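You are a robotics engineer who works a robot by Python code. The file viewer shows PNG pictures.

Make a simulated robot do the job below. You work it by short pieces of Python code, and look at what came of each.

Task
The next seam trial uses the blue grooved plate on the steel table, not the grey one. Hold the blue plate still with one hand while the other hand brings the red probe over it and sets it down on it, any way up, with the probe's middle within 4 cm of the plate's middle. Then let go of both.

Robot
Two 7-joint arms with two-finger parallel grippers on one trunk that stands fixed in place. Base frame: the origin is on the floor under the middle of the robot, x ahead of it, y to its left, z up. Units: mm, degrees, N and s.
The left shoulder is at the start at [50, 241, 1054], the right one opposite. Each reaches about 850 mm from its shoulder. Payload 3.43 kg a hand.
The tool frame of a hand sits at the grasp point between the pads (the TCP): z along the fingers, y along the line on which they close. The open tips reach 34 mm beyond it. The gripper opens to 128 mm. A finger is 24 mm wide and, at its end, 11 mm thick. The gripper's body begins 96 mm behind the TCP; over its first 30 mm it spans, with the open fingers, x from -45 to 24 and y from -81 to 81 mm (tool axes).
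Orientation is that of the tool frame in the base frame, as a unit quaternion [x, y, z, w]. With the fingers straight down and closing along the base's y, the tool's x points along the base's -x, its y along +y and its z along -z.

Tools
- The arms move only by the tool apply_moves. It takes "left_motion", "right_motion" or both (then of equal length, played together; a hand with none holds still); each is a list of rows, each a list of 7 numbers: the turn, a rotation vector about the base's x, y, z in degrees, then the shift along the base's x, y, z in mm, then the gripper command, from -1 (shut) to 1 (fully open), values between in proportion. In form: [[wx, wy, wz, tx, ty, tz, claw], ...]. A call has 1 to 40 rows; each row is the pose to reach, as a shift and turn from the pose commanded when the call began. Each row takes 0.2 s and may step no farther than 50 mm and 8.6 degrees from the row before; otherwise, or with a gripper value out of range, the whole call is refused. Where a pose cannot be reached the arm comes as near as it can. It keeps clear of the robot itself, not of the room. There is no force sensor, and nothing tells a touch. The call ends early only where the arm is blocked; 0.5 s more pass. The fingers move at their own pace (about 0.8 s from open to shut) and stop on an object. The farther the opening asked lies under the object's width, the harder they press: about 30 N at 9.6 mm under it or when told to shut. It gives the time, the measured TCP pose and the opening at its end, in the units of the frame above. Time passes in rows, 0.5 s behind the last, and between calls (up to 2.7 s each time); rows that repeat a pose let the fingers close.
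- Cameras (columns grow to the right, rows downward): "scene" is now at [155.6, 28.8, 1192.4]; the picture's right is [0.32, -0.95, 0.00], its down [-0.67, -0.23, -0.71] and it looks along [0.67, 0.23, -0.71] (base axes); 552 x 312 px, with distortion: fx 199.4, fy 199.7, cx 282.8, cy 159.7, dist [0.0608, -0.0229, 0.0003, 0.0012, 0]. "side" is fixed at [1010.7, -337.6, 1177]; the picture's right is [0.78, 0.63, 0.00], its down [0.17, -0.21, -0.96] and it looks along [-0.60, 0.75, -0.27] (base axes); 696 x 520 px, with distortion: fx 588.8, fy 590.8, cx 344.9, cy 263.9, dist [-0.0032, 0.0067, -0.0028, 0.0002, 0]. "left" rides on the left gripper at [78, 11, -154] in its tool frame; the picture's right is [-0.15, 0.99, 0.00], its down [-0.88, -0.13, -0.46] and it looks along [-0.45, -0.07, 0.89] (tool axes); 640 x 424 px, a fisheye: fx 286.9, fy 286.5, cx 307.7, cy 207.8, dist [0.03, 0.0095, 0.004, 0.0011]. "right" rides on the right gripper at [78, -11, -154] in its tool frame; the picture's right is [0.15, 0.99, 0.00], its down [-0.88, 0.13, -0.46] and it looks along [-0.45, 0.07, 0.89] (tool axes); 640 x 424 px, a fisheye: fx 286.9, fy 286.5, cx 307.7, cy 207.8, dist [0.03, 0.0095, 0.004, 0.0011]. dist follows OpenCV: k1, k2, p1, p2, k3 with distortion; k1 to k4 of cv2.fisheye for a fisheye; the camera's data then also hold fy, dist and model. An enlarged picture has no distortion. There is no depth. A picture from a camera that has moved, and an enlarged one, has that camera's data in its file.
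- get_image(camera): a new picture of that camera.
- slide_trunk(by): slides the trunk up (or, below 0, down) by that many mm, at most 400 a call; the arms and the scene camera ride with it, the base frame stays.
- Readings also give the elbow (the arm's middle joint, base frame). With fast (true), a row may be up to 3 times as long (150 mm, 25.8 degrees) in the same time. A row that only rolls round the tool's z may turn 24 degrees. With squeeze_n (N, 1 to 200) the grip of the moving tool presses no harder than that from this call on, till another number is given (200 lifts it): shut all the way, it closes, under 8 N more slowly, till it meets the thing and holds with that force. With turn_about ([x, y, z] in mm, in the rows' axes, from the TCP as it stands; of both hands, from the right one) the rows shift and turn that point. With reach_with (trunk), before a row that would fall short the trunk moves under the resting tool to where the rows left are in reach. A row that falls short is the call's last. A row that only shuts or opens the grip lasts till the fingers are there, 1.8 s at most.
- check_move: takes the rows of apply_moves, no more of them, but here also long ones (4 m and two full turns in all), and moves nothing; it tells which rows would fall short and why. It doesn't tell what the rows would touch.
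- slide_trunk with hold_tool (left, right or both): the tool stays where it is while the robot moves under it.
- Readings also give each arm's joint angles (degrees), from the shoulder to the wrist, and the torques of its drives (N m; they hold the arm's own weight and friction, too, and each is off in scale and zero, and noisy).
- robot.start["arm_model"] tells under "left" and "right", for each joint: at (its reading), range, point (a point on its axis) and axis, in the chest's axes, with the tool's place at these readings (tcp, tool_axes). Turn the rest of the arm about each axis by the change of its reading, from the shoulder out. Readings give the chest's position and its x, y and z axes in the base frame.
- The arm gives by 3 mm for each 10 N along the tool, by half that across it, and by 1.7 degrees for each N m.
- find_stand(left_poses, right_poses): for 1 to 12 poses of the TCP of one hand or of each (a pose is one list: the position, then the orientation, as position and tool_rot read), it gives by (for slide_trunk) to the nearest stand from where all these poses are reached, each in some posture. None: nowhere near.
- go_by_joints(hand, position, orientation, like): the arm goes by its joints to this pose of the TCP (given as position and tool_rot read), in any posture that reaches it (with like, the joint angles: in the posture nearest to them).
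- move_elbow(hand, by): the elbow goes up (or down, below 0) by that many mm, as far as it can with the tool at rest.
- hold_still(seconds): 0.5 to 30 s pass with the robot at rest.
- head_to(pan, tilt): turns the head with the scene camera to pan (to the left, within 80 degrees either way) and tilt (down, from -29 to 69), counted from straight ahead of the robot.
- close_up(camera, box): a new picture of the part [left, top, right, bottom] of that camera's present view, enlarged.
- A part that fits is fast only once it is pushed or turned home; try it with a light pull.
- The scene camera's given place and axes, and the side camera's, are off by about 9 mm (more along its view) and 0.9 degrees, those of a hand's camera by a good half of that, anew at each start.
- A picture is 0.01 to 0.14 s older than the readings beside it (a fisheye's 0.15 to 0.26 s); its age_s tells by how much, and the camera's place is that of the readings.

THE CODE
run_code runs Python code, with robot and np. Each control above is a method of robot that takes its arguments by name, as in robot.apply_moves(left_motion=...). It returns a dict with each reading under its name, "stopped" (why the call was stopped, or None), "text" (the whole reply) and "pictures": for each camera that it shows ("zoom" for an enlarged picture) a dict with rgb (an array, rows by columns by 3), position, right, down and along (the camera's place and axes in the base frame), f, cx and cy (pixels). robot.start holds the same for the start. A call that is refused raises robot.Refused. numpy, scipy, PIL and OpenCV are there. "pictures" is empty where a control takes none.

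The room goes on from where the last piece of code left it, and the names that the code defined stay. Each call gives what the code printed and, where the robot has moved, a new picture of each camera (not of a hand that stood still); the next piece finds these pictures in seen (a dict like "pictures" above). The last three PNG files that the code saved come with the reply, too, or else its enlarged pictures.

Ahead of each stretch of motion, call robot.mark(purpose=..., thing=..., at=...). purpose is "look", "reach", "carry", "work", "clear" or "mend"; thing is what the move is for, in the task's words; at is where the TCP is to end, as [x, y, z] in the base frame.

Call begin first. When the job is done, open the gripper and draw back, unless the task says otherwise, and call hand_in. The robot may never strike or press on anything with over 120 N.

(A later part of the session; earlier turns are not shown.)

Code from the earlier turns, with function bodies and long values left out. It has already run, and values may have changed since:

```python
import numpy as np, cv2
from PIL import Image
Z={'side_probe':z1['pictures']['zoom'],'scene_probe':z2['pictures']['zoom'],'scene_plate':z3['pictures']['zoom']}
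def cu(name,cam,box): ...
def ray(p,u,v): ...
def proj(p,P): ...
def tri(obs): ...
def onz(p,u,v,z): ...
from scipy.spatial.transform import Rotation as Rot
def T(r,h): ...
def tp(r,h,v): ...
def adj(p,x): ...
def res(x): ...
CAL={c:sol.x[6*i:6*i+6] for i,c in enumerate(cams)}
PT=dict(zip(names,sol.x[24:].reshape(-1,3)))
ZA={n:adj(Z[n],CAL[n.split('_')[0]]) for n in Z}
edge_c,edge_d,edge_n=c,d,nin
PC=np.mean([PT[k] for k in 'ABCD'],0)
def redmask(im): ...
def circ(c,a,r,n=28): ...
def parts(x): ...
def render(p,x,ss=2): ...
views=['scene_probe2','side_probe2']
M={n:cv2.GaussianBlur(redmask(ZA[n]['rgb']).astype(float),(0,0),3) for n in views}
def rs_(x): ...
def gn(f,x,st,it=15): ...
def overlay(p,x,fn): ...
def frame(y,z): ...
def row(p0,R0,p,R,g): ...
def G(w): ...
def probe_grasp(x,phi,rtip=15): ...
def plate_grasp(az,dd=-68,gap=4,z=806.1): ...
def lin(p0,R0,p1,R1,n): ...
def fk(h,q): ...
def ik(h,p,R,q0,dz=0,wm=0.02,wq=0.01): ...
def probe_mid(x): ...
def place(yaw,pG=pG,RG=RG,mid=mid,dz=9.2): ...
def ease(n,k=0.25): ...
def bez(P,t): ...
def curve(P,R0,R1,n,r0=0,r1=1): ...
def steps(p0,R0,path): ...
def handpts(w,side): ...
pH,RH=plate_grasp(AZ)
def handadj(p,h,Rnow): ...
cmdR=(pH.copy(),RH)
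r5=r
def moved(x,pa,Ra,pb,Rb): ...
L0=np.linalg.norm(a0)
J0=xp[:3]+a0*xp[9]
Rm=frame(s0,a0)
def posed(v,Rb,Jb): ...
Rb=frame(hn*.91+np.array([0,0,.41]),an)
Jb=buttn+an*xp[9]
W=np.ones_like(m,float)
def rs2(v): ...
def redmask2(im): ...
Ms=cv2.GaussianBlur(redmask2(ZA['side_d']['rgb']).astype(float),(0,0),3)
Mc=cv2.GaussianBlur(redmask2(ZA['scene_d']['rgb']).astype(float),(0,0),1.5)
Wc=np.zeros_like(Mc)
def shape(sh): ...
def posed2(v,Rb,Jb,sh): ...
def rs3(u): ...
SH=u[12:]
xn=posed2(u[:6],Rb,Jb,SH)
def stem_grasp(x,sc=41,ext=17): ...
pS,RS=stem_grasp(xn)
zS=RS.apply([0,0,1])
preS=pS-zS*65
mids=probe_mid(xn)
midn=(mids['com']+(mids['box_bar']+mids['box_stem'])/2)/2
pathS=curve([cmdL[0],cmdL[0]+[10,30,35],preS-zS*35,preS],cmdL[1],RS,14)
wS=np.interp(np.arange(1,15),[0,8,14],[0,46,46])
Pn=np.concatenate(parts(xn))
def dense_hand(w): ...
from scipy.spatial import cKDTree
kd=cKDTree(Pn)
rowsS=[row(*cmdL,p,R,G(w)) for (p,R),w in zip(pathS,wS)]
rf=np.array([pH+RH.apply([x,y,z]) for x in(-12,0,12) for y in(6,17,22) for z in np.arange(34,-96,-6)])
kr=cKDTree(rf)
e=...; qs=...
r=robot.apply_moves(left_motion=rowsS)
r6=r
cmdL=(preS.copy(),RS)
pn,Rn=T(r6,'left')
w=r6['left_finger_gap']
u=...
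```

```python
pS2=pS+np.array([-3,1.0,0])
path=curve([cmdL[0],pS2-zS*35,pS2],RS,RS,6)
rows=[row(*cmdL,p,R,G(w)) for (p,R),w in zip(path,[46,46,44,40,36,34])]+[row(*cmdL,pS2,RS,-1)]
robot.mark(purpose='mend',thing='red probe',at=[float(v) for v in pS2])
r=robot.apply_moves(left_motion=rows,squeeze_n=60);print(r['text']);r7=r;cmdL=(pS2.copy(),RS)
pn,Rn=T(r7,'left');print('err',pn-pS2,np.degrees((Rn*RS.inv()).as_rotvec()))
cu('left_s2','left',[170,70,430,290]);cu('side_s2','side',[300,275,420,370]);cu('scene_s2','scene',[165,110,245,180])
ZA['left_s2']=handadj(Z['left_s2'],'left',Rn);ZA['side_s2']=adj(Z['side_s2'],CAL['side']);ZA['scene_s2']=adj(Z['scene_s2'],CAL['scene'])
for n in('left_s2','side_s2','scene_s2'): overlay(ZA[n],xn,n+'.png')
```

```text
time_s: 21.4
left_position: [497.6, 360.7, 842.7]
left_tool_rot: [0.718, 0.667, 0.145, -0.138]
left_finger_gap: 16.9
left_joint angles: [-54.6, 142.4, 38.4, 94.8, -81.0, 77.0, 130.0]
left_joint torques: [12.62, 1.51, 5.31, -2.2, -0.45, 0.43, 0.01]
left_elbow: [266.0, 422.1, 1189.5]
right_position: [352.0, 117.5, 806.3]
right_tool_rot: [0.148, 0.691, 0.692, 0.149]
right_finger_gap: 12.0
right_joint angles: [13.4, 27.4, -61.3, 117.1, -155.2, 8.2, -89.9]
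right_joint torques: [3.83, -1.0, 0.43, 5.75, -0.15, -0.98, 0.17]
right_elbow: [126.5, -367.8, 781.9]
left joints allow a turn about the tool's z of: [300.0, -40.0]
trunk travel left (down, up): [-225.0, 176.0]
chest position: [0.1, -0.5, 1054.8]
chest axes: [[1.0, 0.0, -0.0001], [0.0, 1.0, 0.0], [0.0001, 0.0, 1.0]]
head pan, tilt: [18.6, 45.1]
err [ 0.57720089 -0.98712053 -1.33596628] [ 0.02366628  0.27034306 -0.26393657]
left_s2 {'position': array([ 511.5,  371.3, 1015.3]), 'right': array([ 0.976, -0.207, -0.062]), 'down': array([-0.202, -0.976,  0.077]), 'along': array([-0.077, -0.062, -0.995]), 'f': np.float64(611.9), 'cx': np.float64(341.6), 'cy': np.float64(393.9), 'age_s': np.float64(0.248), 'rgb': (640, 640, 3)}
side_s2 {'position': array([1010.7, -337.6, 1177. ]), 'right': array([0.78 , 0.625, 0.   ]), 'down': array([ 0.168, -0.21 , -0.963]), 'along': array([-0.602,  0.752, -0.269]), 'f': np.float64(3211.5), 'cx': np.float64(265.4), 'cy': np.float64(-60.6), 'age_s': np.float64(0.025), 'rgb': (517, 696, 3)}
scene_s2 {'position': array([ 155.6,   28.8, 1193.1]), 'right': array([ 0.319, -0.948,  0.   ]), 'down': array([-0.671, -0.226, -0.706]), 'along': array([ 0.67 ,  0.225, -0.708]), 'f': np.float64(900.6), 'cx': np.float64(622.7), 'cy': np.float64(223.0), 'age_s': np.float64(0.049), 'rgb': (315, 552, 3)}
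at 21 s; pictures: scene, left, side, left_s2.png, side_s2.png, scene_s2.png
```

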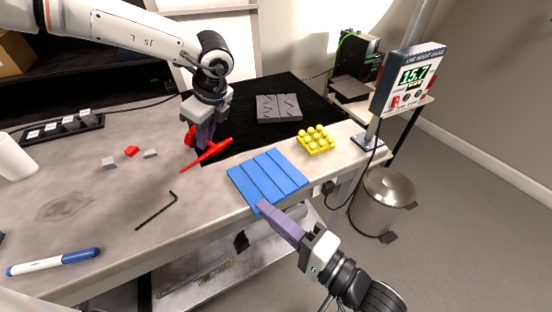

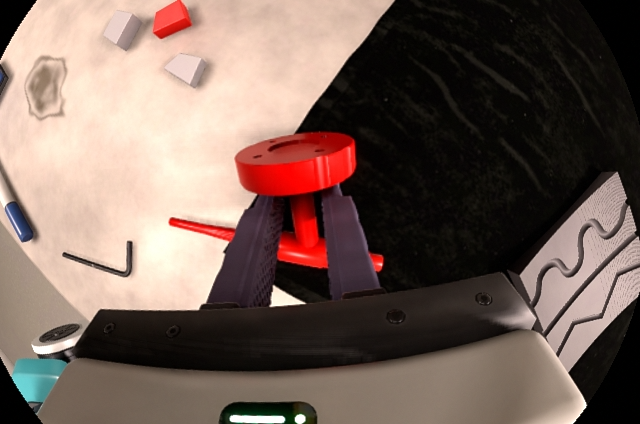

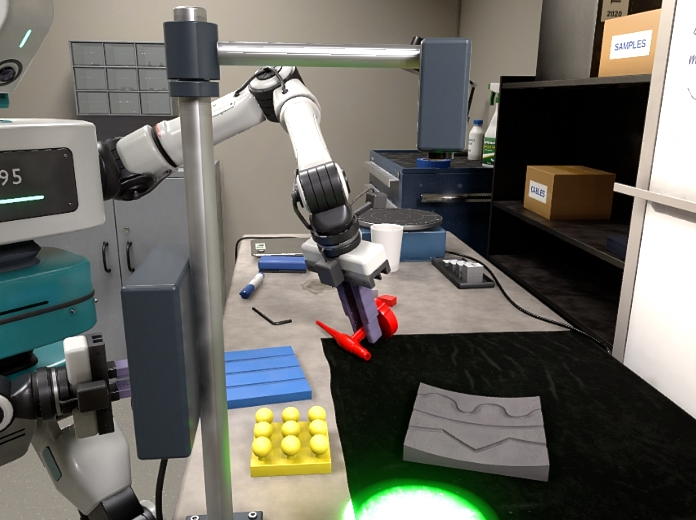

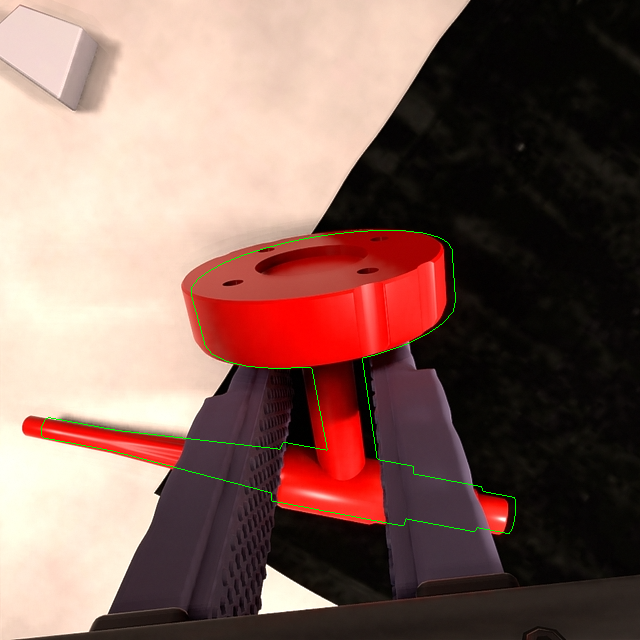

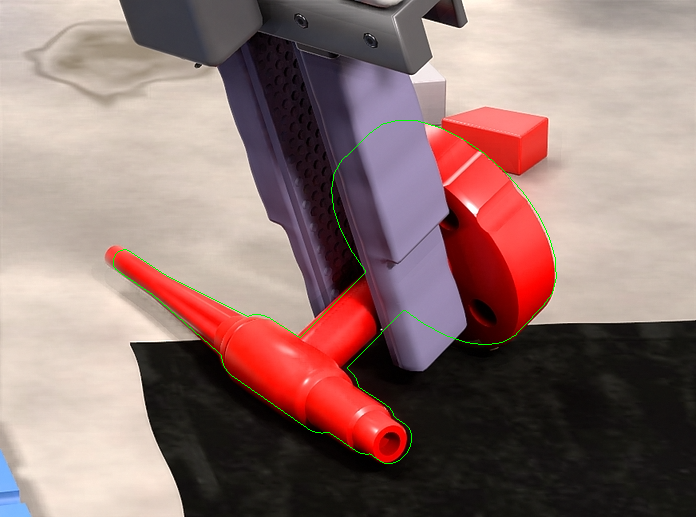

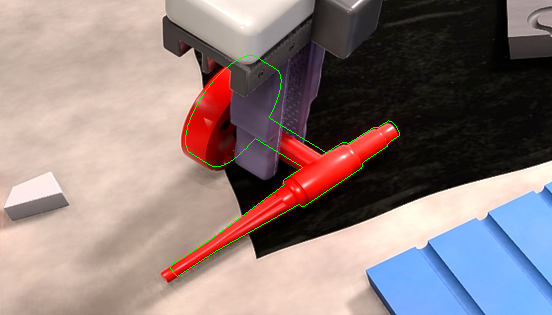

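```python
up=pS2+[0,-2,25]
rows=[row(*cmdL,p,R,-1) for p,R in curve([pS2,up],RS,RS,4)]
robot.mark(purpose='carry',thing='red probe',at=[float(v) for v in up])
r=robot.apply_moves(left_motion=rows);print(r['text']);r8=r;cmdL=(up.copy(),RS)
p7,R7=T(r7,'left');pn,Rn=T(r8,'left');xu=moved(xn,p7,R7,pn,Rn)
cu('left_u','left',[170,70,430,290]);cu('side_u','side',[300,265,420,360]);cu('scene_u','scene',[165,105,245,175])
ZA['left_u']=handadj(Z['left_u'],'left',Rn);ZA['side_u']=adj(Z['side_u'],CAL['side']);ZA['scene_u']=adj(Z['scene_u'],CAL['scene'])
for n in('left_u','side_u','scene_u'): overlay(ZA[n],xu,n+'.png')
m1=redmask2(Z['left_s2']['rgb']);m2=redmask2(Z['left_u']['rgb']);print('IoU in hand camera',(m1&m2).sum()/(m1|m2).sum())
```

```text
time_s: 22.5
left_position: [498.7, 358.4, 868.9]
left_tool_rot: [0.717, 0.668, 0.144, -0.137]
left_finger_gap: 16.8
left_joint angles: [-52.0, 142.1, 40.0, 94.4, -79.3, 80.3, 128.4]
left_joint torques: [11.82, 2.72, 5.52, -2.86, -0.48, 0.54, -0.02]
left_elbow: [255.5, 419.4, 1194.6]
right_position: [352.1, 117.5, 806.8]
right_tool_rot: [0.147, 0.693, 0.69, 0.148]
right_finger_gap: 12.0
right_joint angles: [13.4, 27.3, -61.1, 117.5, -155.1, 8.8, -89.8]
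right_joint torques: [3.89, -1.69, 0.94, 5.8, -0.12, -1.13, 0.15]
right_elbow: [123.1, -366.6, 779.0]
left joints allow a turn about the tool's z of: [300.0, -40.0]
trunk travel left (down, up): [-225.0, 176.0]
chest position: [-0.7, 0.3, 1053.6]
chest axes: [[1.0, 0.0, -0.0001], [0.0, 1.0, 0.0], [0.0001, 0.0, 1.0]]
head pan, tilt: [18.6, 45.1]
left_u {'position': array([ 510.7,  370.5, 1042.7]), 'right': array([ 0.977, -0.206, -0.06 ]), 'down': array([-0.201, -0.977,  0.076]), 'along': array([-0.075, -0.062, -0.995]), 'f': np.float64(611.9), 'cx': np.float64(341.6), 'cy': np.float64(393.9), 'age_s': np.float64(0.251), 'rgb': (640, 640, 3)}
side_u {'position': array([1010.7, -337.6, 1177. ]), 'right': array([0.78 , 0.625, 0.   ]), 'down': array([ 0.168, -0.21 , -0.963]), 'along': array([-0.602,  0.752, -0.269]), 'f': np.float64(3208.8), 'cx': np.float64(265.4), 'cy': np.float64(-5.8), 'age_s': np.float64(0.028), 'rgb': (517, 696, 3)}
scene_u {'position': array([ 155.7,   28.8, 1191.7]), 'right': array([ 0.319, -0.948,  0.   ]), 'down': array([-0.671, -0.226, -0.706]), 'along': array([ 0.669,  0.225, -0.708]), 'f': np.float64(901.7), 'cx': np.float64(623.1), 'cy': np.float64(245.6), 'age_s': np.float64(0.019), 'rgb': (315, 552, 3)}
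IoU in hand camera 0.8448348814249159
at 23 s; pictures: scene, left, side, left_u.png, side_u.png, scene_u.png
```

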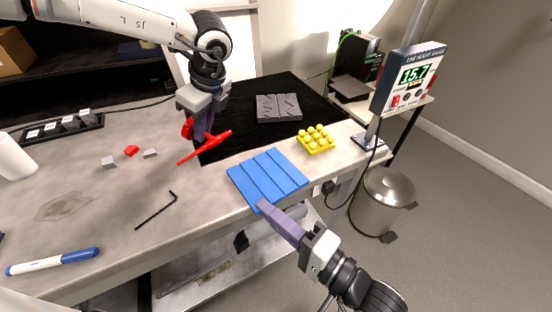

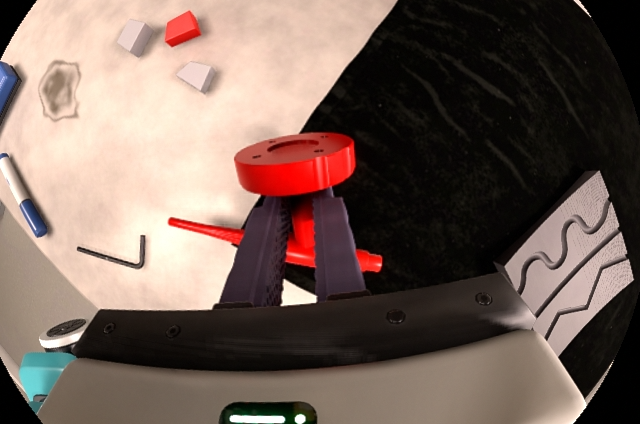

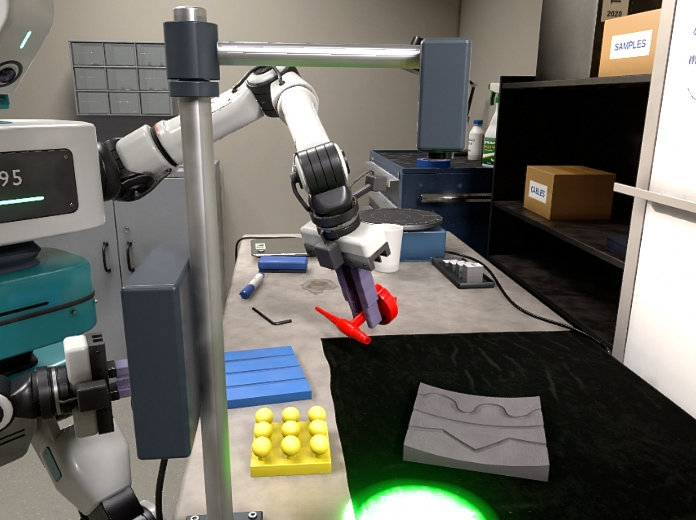

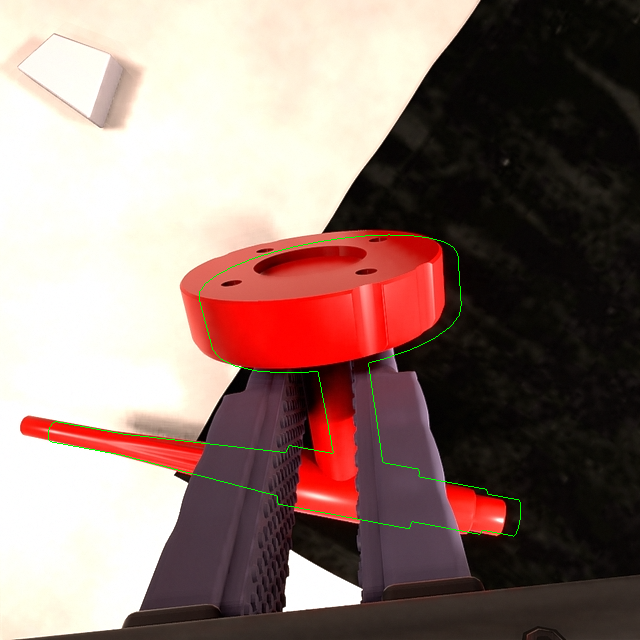

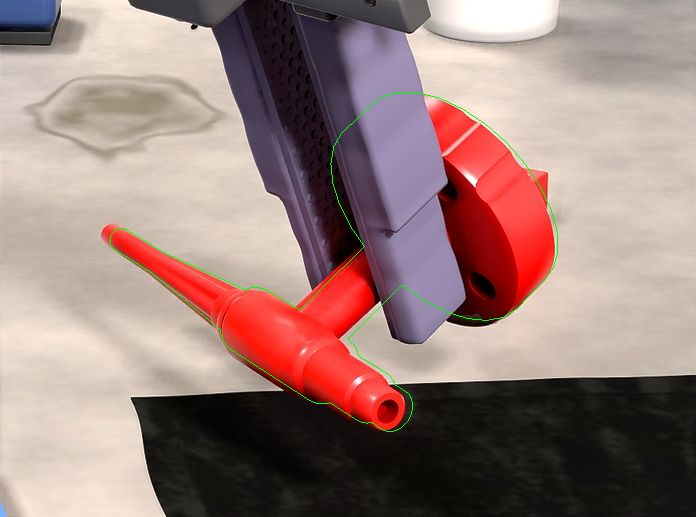

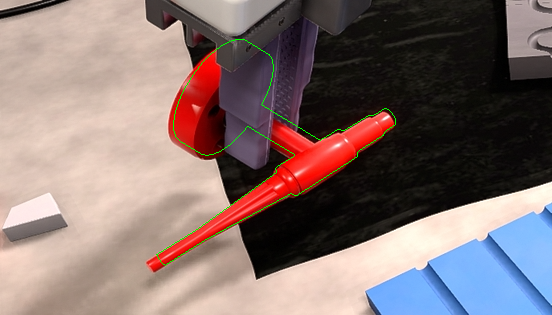

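```python
xg=xn.copy();xg[:9]+=np.tile([-2,.7,-.5],3);ab=(xg[3:6]-xg[:3]);xg[3:6]+=4.5*ab/np.linalg.norm(ab)
mids=probe_mid(xg);midn=(mids['com']+(mids['box_bar']+mids['box_stem'])/2)/2
pP,RP=place(-80,p7,RS,midn,dz=10);pP[0]+=1.5
hov=pP+[0,0,14]
carry=curve([up,up+[-10,-40,30],hov+[8,25,35],hov],RS,RP,19,0,.9)
print(pP,steps(up,RS,carry))
Ploc=R7.inv().apply(np.concatenate(parts(xg))-p7)
cl=[(round((p+R.apply(Ploc))[:,2].min()),round(kr.query(p+R.apply(Ploc))[0].min())) for p,R in carry+[(pP,RP)]];print(cl)
rows=[row(*cmdL,p,R,-1) for p,R in carry]
c=robot.check_move(left_motion=rows+[row(*cmdL,pP,RP,-1),row(*cmdL,pP-RP.apply([0,0,90]),RP,-1)]);print(c['text'])
assert 'every row' in c['text'] and min(a for a,b in cl[:-1])>822 and min(b for a,b in cl)>15
robot.mark(purpose='carry',thing='red probe',at=[float(v) for v in pP])
r=robot.apply_moves(left_motion=rows);print(r['text']);r9=r;cmdL=(hov.copy(),RP)
pn,Rn=T(r9,'left');print('err',pn-hov,np.degrees((Rn*RP.inv()).as_rotvec()))
xh=moved(xg,p7,R7,pn,Rn)
cu('left_h','left',[170,70,430,290]);cu('side_h','side',[190,300,350,420]);cu('scene_h','scene',[220,125,320,220])
ZA['left_h']=handadj(Z['left_h'],'left',Rn);ZA['side_h']=adj(Z['side_h'],CAL['side']);ZA['scene_h']=adj(Z['scene_h'],CAL['scene'])
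for n in('left_h','side_h','scene_h'):
    overlay(ZA[n],xh,n+'.png');im=np.array(Image.open(n+'.png'))
    for P in [PT[k] for k in 'ABCD']+[PC]:
        u=proj(ZA[n],P)[0];cv2.circle(im,(int(round(u[0])),int(round(u[1]))),3,(255,255,0),1)
    Image.fromarray(im).save(n+'.png')
print({k:(v-PC).round(1) for k,v in probe_mid(xh).items()},[round(P[:,2].min(),1) for P in parts(xh)])
```

```text
[440.92710288 147.9186301  852.7       ] (np.float64(18.1), np.float64(5.8))
[(829, 205), (831, 202), (835, 197), (839, 187), (843, 171), (846, 155), (848, 139), (850, 121), (851, 104), (851, 87), (850, 73), (848, 60), (846, 49), (842, 40), (838, 32), (833, 27), (830, 26), (827, 25), (825, 25), (811, 24)]
every row is in reach
time_s: 26.8
left_position: [440.6, 146.8, 866.9]
left_tool_rot: [0.979, 0.05, 0.198, -0.01]
left_finger_gap: 16.8
left_joint angles: [-52.9, 146.0, 55.7, 124.9, -95.3, 64.2, 93.9]
left_joint torques: [11.04, -0.62, 5.35, -1.71, -0.72, 0.09, 0.06]
left_elbow: [269.2, 398.0, 1207.3]
right_position: [352.3, 117.7, 806.5]
right_tool_rot: [0.147, 0.692, 0.691, 0.149]
right_finger_gap: 12.0
right_joint angles: [13.5, 27.3, -61.3, 117.2, -155.1, 8.5, -89.9]
right_joint torques: [3.77, -0.75, 0.42, 5.85, -0.15, -1.06, 0.18]
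right_elbow: [125.5, -371.7, 778.0]
left joints allow a turn about the tool's z of: [260.0, -80.0]
trunk travel left (down, up): [-225.0, 176.0]
chest position: [0.2, -0.0, 1055.3]
chest axes: [[1.0, 0.0, -0.0001], [0.0, 1.0, -0.0001], [0.0001, 0.0001, 1.0]]
head pan, tilt: [18.6, 45.1]
err [-0.32710288 -1.1186301   0.2       ] [-0.03497092  0.21312909 -0.2568062 ]
left_h {'position': array([ 453.6,  136.5, 1040.2]), 'right': array([-0.034, -0.998, -0.056]), 'down': array([-0.997,  0.03 ,  0.076]), 'along': array([-0.074,  0.058, -0.996]), 'f': np.float64(611.9), 'cx': np.float64(341.6), 'cy': np.float64(393.9), 'age_s': np.float64(0.247), 'rgb': (640, 640, 3)}
side_h {'position': array([1010.7, -337.6, 1177. ]), 'right': array([0.78 , 0.625, 0.   ]), 'down': array([ 0.168, -0.21 , -0.963]), 'along': array([-0.602,  0.752, -0.269]), 'f': np.float64(2535.6), 'cx': np.float64(671.1), 'cy': np.float64(-154.9), 'age_s': np.float64(0.024), 'rgb': (517, 696, 3)}
scene_h {'position': array([ 155.7,   28.8, 1192.7]), 'right': array([ 0.319, -0.948,  0.   ]), 'down': array([-0.671, -0.226, -0.706]), 'along': array([ 0.669,  0.225, -0.708]), 'f': np.float64(663.9), 'cx': np.float64(318.2), 'cy': np.float64(115.1), 'age_s': np.float64(0.048), 'rgb': (315, 552, 3)}
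{'com': array([  7.1, -11.2,  41.9]), 'box_bar': array([ 2.5,  4.8, 38.1]), 'box_stem': array([-12.2,  12.8,  30.8]), 'aabb': array([-2.5, 10.9, 49.9])} [np.float64(831.0), np.float64(829.0), np.float64(825.6), np.float64(828.1), np.float64(830.2), np.float64(829.0), np.float64(826.8), np.float64(849.6)]
at 27 s; pictures: scene, left, side, left_h.png, side_h.png, scene_h.png
```

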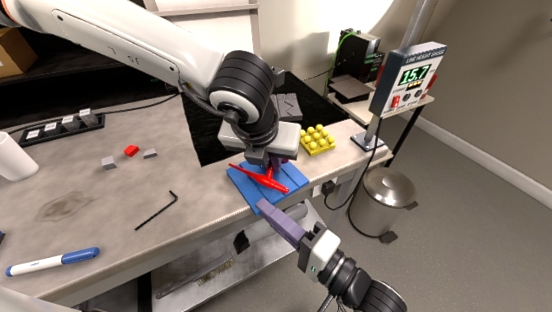

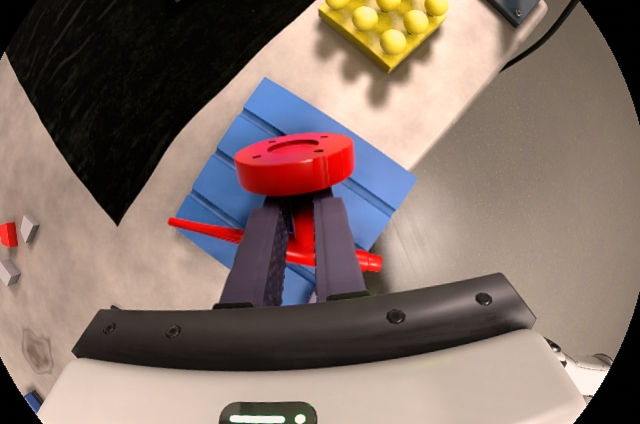

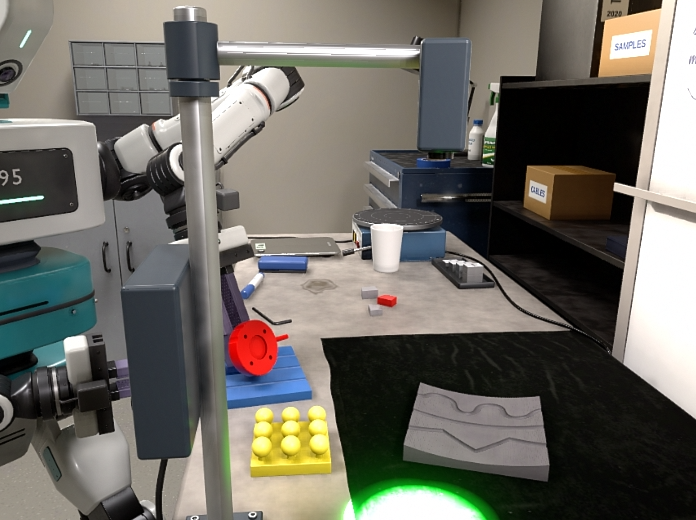

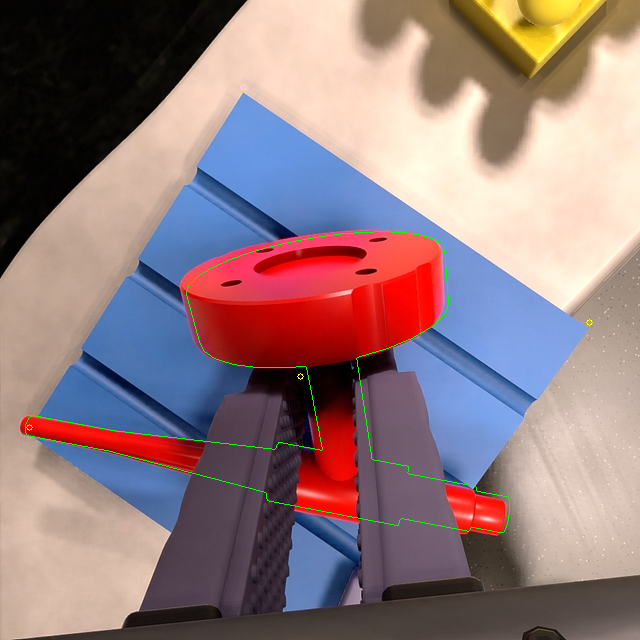

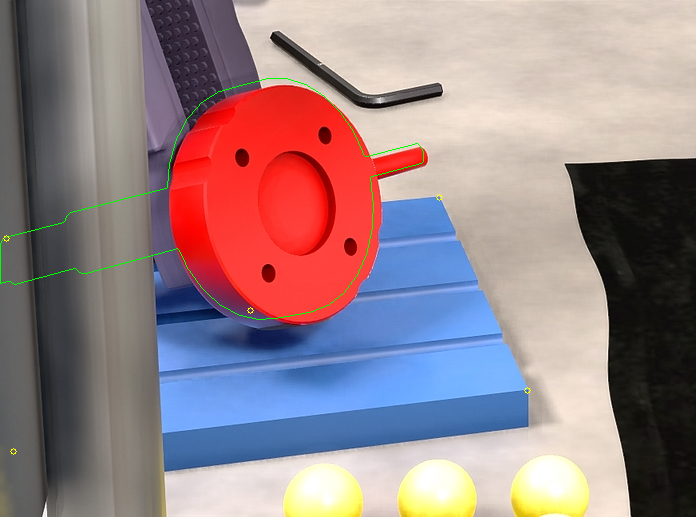

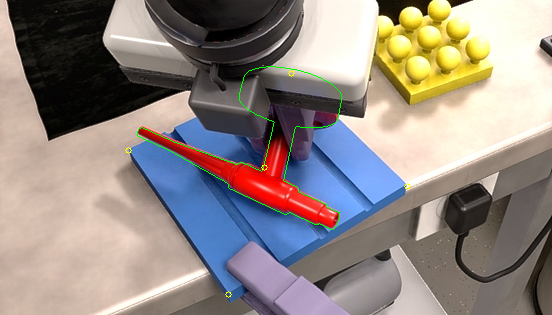

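```python
pP2=pP+[0,0.8,-0.3]
rows=[row(*cmdL,hov+(pP2-hov)*t,RP,-1) for t in(.3,.6,.82,.95,1)]
robot.mark(purpose='carry',thing='red probe',at=[float(v) for v in pP2])
r=robot.apply_moves(left_motion=rows);print(r['text']);r10=r;cmdL=(pP2.copy(),RP)
pn,Rn=T(r10,'left');print('err',pn-pP2,np.degrees((Rn*RP.inv()).as_rotvec()))
cu('left_p','left',[170,70,430,290]);cu('side_p','side',[205,320,315,405]);cu('scene_p','scene',[220,145,320,220])
```

```text
time_s: 27.9
left_position: [441.7, 147.4, 854.2]
left_tool_rot: [0.978, 0.051, 0.202, -0.011]
left_finger_gap: 16.8
left_joint angles: [-54.1, 146.4, 54.5, 125.3, -97.8, 63.2, 95.7]
left_joint torques: [7.33, 0.77, 3.95, -1.14, -0.26, -0.22, 0.05]
left_elbow: [271.0, 396.8, 1203.4]
right_position: [352.3, 117.6, 806.1]
right_tool_rot: [0.147, 0.691, 0.692, 0.148]
right_finger_gap: 12.0
right_joint angles: [13.5, 27.4, -61.4, 117.0, -155.1, 8.1, -89.9]
right_joint torques: [4.36, -1.4, 0.37, 6.23, -0.07, -1.44, 0.18]
right_elbow: [124.8, -366.2, 780.6]
left joints allow a turn about the tool's z of: [260.0, -70.0]
trunk travel left (down, up): [-225.0, 176.0]
chest position: [-0.2, -0.0, 1055.4]
chest axes: [[1.0, 0.0, 0.0003], [0.0, 1.0, 0.0], [-0.0003, 0.0, 1.0]]
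head pan, tilt: [18.6, 45.1]
err [ 0.77289712 -1.3186301   1.8       ] [ 0.07936797 -0.25344505 -0.12073254]
left_p {'position': array([ 452.7,  138.8, 1028.1]), 'right': array([-0.032, -0.998, -0.059]), 'down': array([-0.997,  0.027,  0.072]), 'along': array([-0.07 ,  0.062, -0.996]), 'f': np.float64(611.9), 'cx': np.float64(341.6), 'cy': np.float64(393.9), 'age_s': np.float64(0.234), 'rgb': (640, 640, 3)}
side_p {'position': array([1010.7, -337.6, 1177. ]), 'right': array([0.78 , 0.625, 0.   ]), 'down': array([ 0.168, -0.21 , -0.963]), 'along': array([-0.602,  0.752, -0.269]), 'f': np.float64(3577.6), 'cx': np.float64(864.6), 'cy': np.float64(-340.0), 'age_s': np.float64(0.044), 'rgb': (517, 696, 3)}
scene_p {'position': array([ 155.3,   28.7, 1192.9]), 'right': array([ 0.319, -0.948,  0.   ]), 'down': array([-0.671, -0.226, -0.707]), 'along': array([ 0.67 ,  0.225, -0.708]), 'f': np.float64(841.1), 'cx': np.float64(329.5), 'cy': np.float64(61.9), 'age_s': np.float64(0.035), 'rgb': (315, 552, 3)}
at 28 s; pictures: scene, left, side, left_p.png, side_p.png, scene_p.png
```

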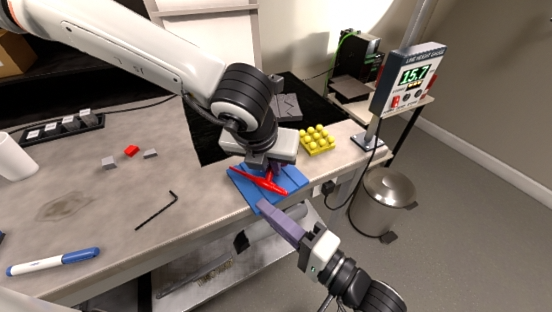

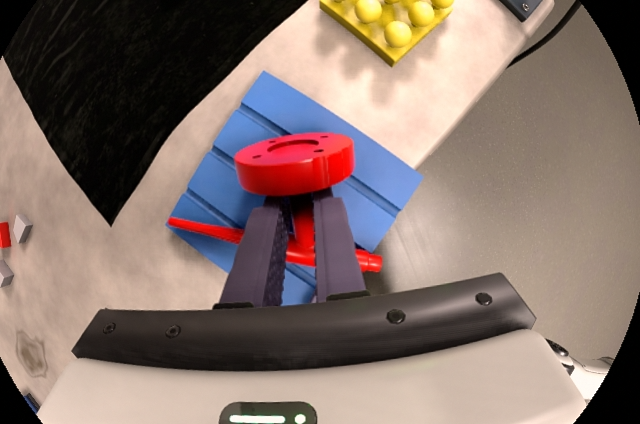

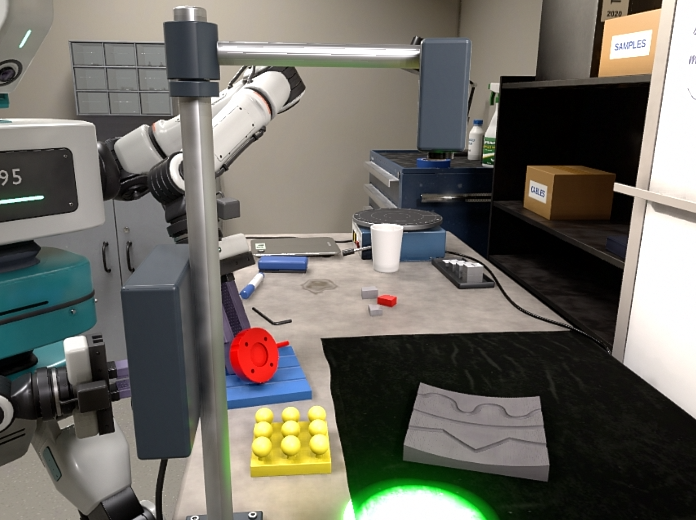

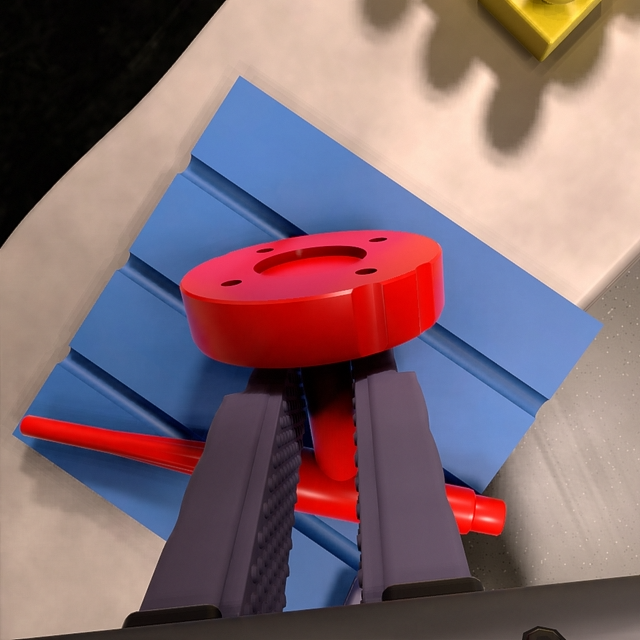

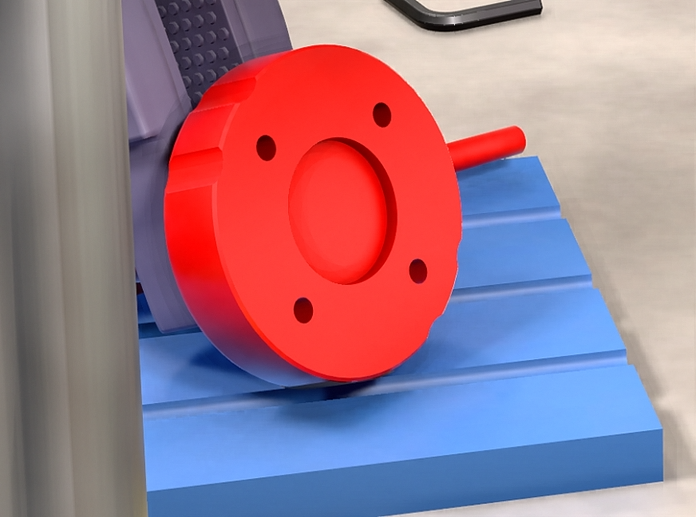

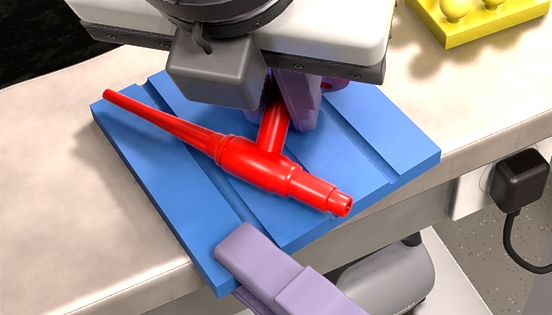

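```python
zP=RP.apply([0,0,1]);endL=np.array([395,245,1000.])
path=curve([pP2,pP2-zP*75,pP2-zP*115,endL],RP,RP,11)
wl=np.interp(np.arange(1,12),[0,5,11],[44,44,128])
rows=[row(*cmdL,pP2,RP,G(44))]+[row(*cmdL,p,R,G(w)) for (p,R),w in zip(path,wl)]
xq=moved(xg,p7,R7,*T(r10,'left'));kq=cKDTree(np.concatenate(parts(xq)))
cl=[round(kq.query(p+R.apply(dense_hand(w)))[0].min()) for (p,R),w in zip(path,wl)];print(cl,steps(*cmdL,path))
c=robot.check_move(left_motion=rows);print(c['text'])
assert 'every row' in c['text'] and min(cl)>=6
robot.mark(purpose='clear',thing='red probe',at=[float(v) for v in endL])
r=robot.apply_moves(left_motion=rows);print(r['text']);r11=r;cmdL=(endL.copy(),RP)
cu('side_q','side',[205,320,315,405]);cu('scene_q','scene',[220,135,320,220])
for n in('side_q','scene_q'):
    ZA[n]=adj(Z[n],CAL[n.split('_')[0]]);overlay(ZA[n],xq,n+'.png')
```

```text
[10, 11, 11, 16, 29, 44, 58, 71, 84, 93, 97] (np.float64(26.7), np.float64(0.0))
every row is in reach
time_s: 31.1
left_position: [395.3, 242.8, 1001.1]
left_tool_rot: [0.979, 0.049, 0.198, -0.01]
left_finger_gap: 127.9
left_joint angles: [-32.3, 122.1, 61.6, 128.3, -75.6, 82.8, 70.0]
left_joint torques: [6.76, 4.17, 4.96, -3.13, -0.66, 0.0, 0.11]
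left_elbow: [155.1, 493.5, 1198.1]
right_position: [352.3, 117.6, 806.5]
right_tool_rot: [0.147, 0.691, 0.691, 0.149]
right_finger_gap: 12.0
right_joint angles: [13.4, 27.3, -61.3, 117.2, -155.2, 8.4, -89.9]
right_joint torques: [4.17, -1.68, 0.74, 5.74, -0.17, -1.15, 0.15]
right_elbow: [126.3, -367.5, 780.8]
left joints allow a turn about the tool's z of: [240.0, -100.0]
trunk travel left (down, up): [-225.0, 176.0]
chest position: [0.2, -0.0, 1055.7]
chest axes: [[1.0, 0.0, -0.0001], [0.0, 1.0, 0.0], [0.0001, 0.0, 1.0]]
head pan, tilt: [18.6, 45.1]
side_q {'position': array([1010.7, -337.6, 1177. ]), 'right': array([0.78 , 0.625, 0.   ]), 'down': array([ 0.168, -0.21 , -0.963]), 'along': array([-0.602,  0.752, -0.269]), 'f': np.float64(3577.6), 'cx': np.float64(864.6), 'cy': np.float64(-340.0), 'age_s': np.float64(0.02), 'rgb': (517, 696, 3)}
scene_q {'position': array([ 155.7,   28.8, 1193.1]), 'right': array([ 0.319, -0.948,  0.   ]), 'down': array([-0.671, -0.226, -0.706]), 'along': array([ 0.669,  0.225, -0.708]), 'f': np.float64(742.1), 'cx': np.float64(323.2), 'cy': np.float64(91.7), 'age_s': np.float64(0.044), 'rgb': (315, 552, 3)}
at 31 s; pictures: scene, left, side, side_q.png, scene_q.png
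```

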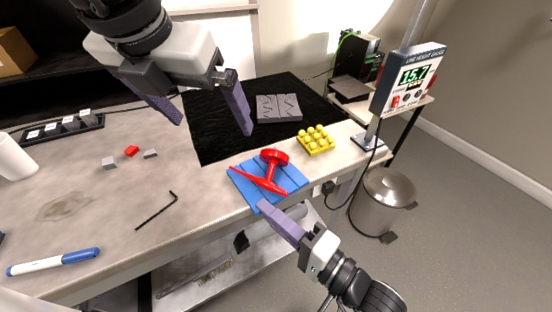

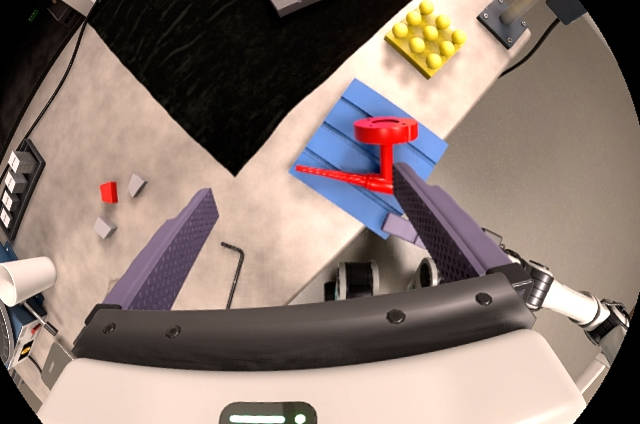

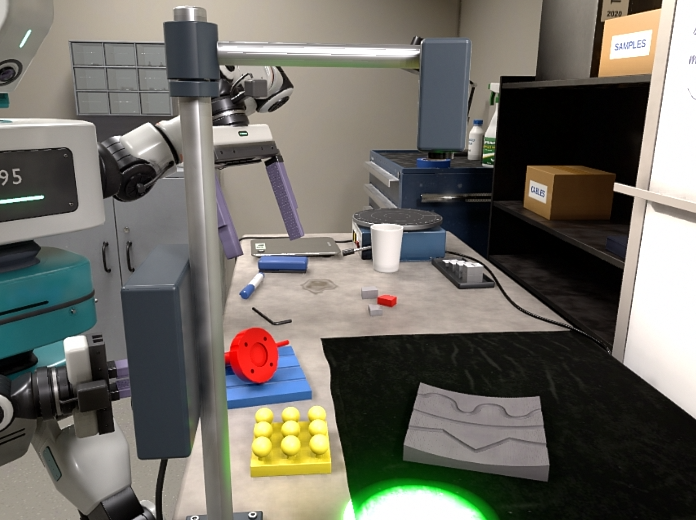

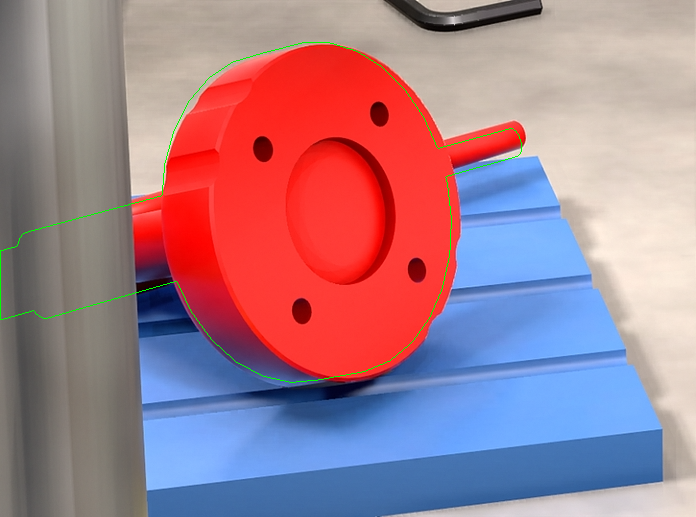

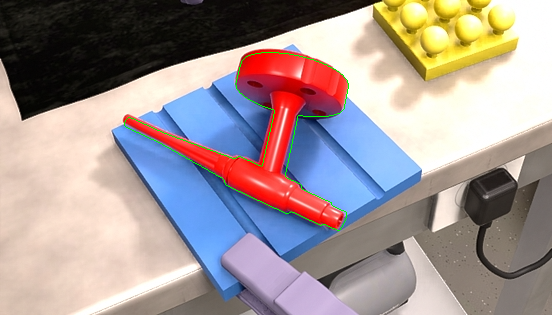

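```python
zH=RH.apply([0,0,1]);endR=pH-zH*60+np.array([15,-75,0])
path=curve([pH,pH-zH*45,pH-zH*70,endR],RH,RH,9)
wr=np.interp(np.arange(1,10),[0,3,9],[44,44,128])
rows=[row(*cmdR,pH,RH,G(44))]+[row(*cmdR,p,R,G(w)) for (p,R),w in zip(path,wr)]
print(endR,[round((((p+R.apply(handpts(w,-1)))[:,:2]-edge_c)@edge_n).max()) for (p,R),w in zip(path,wr)])
c=robot.check_move(right_motion=rows);print(c['text'])
assert 'every row' in c['text']
robot.mark(purpose='clear',thing='blue grooved plate',at=[float(v) for v in endR])
r=robot.apply_moves(right_motion=rows);print(r['text']);r12=r
cu('side_f','side',[205,320,315,405]);cu('scene_f','scene',[220,135,320,220]);cu('left_f','left',[275,65,465,250])
ZA['left_f']=handadj(Z['left_f'],'left',T(r12,'left')[1])
for n in('side_f','scene_f'): ZA[n]=adj(Z[n],CAL[n.split('_')[0]])
Mf={n:cv2.GaussianBlur(redmask2(ZA[n]['rgb']).astype(float),(0,0),2) for n in('side_f','scene_f')}
Wf={n:np.ones_like(Mf[n]) for n in Mf};Wf['side_f'][:,:145]=0
def pz(v): 
    y=xq.copy();c0=xq[6:9];y[:9]=(Rot.from_rotvec(np.radians(v[3:])).apply(xq[:9].reshape(3,3)-c0)+c0+v[:3]).ravel();return y
v,e=gn(lambda v:np.concatenate([((cv2.GaussianBlur(render(ZA[n],pz(v)),(0,0),2)-Mf[n])*Wf[n])[::2,::2].ravel() for n in Mf]),np.zeros(6),.3,it=8)
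xf=pz(v);print(v.round(1),{k:((m-PC).round(1),round(float(np.linalg.norm((m-PC)[:2])),1)) for k,m in probe_mid(xf).items()})
for n in('side_f','scene_f','left_f'):
    overlay(ZA[n],xf,n+'.png');im=np.array(Image.open(n+'.png'))
    for P in [PT[k] for k in 'ABCD']+[PC]:
        u=proj(ZA[n],P)[0];cv2.circle(im,(int(round(u[0])),int(round(u[1]))),3,(255,255,0),1)
    Image.fromarray(im).save(n+'.png')
```

```text
[343.92359024 -12.2712046  805.4       ] [-10, -22, -37, -50, -63, -75, -87, -97, -102]
every row is in reach
time_s: 34.2
left_position: [395.3, 242.4, 1000.8]
left_tool_rot: [0.979, 0.05, 0.199, -0.012]
left_finger_gap: 127.9
left_joint angles: [-32.3, 122.3, 61.6, 128.3, -75.6, 82.9, 70.3]
left_joint torques: [6.69, 4.01, 5.34, -3.23, -0.53, -0.04, 0.03]
left_elbow: [152.4, 490.9, 1202.1]
right_position: [344.0, -13.7, 807.5]
right_tool_rot: [0.149, 0.691, 0.692, 0.15]
right_finger_gap: 127.4
right_joint angles: [22.0, 57.1, -71.0, 125.2, -132.7, -12.4, -98.7]
right_joint torques: [3.43, 3.81, 1.49, 4.22, -0.23, -0.77, 0.19]
right_elbow: [123.5, -490.8, 884.7]
right joints allow a turn about the tool's z of: [290.0, -100.0]
trunk travel left (down, up): [-225.0, 176.0]
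chest position: [0.1, -0.0, 1055.3]
chest axes: [[1.0, 0.0, -0.0001], [0.0, 1.0, 0.0], [0.0001, 0.0, 1.0]]
head pan, tilt: [18.6, 45.1]
side_f {'position': array([1010.7, -337.6, 1177. ]), 'right': array([0.78 , 0.625, 0.   ]), 'down': array([ 0.168, -0.21 , -0.963]), 'along': array([-0.602,  0.752, -0.269]), 'f': np.float64(3577.6), 'cx': np.float64(864.6), 'cy': np.float64(-340.0), 'age_s': np.float64(0.045), 'rgb': (517, 696, 3)}
scene_f {'position': array([ 155.6,   28.8, 1192.8]), 'right': array([ 0.319, -0.948,  0.   ]), 'down': array([-0.671, -0.226, -0.706]), 'along': array([ 0.669,  0.225, -0.708]), 'f': np.float64(742.1), 'cx': np.float64(323.2), 'cy': np.float64(91.7), 'age_s': np.float64(0.037), 'rgb': (315, 552, 3)}
left_f {'position': array([ 408.2,  232.7, 1172.2]), 'right': array([-0.035, -0.998, -0.058]), 'down': array([-0.996,  0.03 ,  0.078]), 'along': array([-0.076,  0.061, -0.995]), 'f': np.float64(818.6), 'cx': np.float64(101.2), 'cy': np.float64(498.0), 'age_s': np.float64(0.235), 'rgb': (640, 640, 3)}
[ 0.9  1.1 -0.4  1.2  0.9 -0.3] {'com': (array([ 9. , -9.1, 29.3]), 12.8), 'box_bar': (array([ 4.5,  6.9, 25.9]), 8.3), 'box_stem': (array([-10.2,  15.2,  18.9]), 18.3), 'aabb': (array([-0.8, 13.5, 37.6]), 13.6)}
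at 34 s; pictures: scene, right, side, side_f.png, scene_f.png, left_f.png
```

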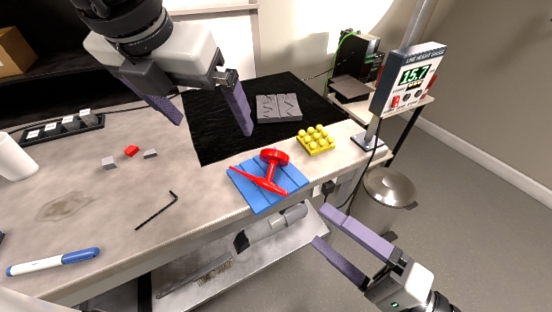

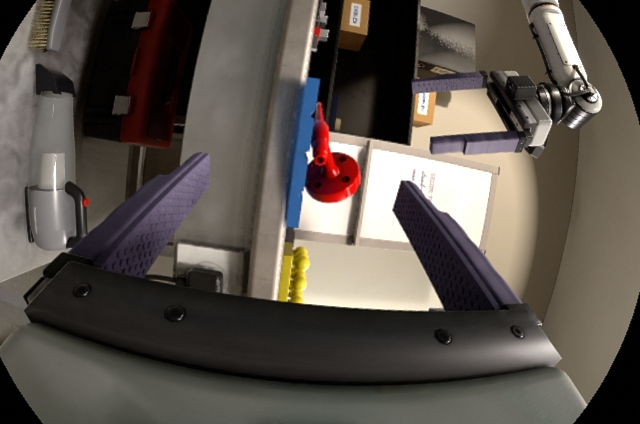

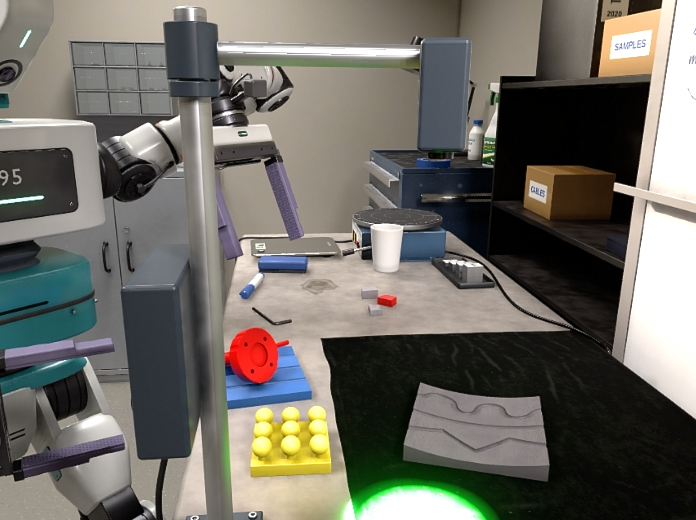

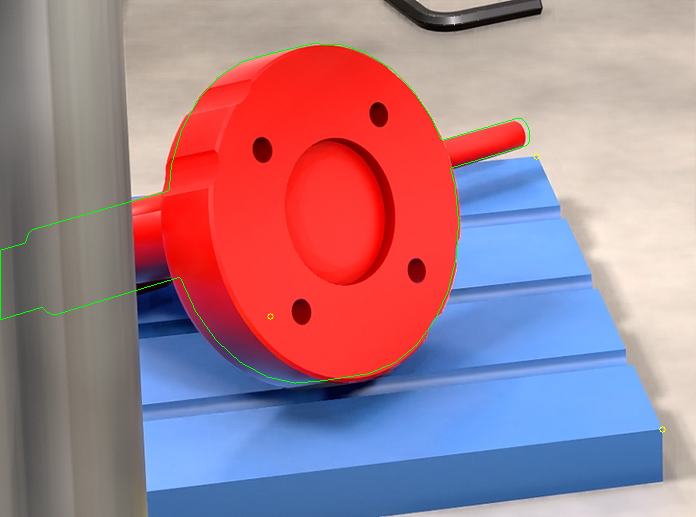

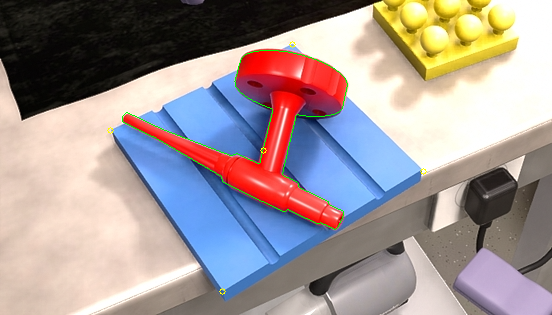

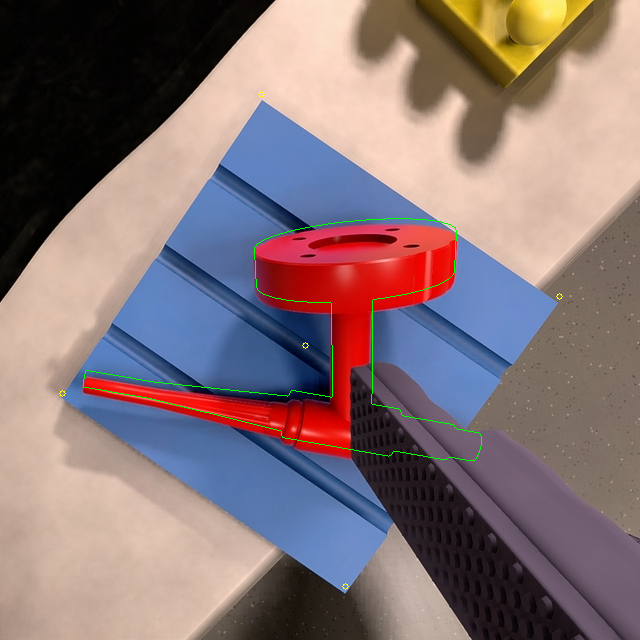

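Request:
hand_in()

```text
Handed in.
```

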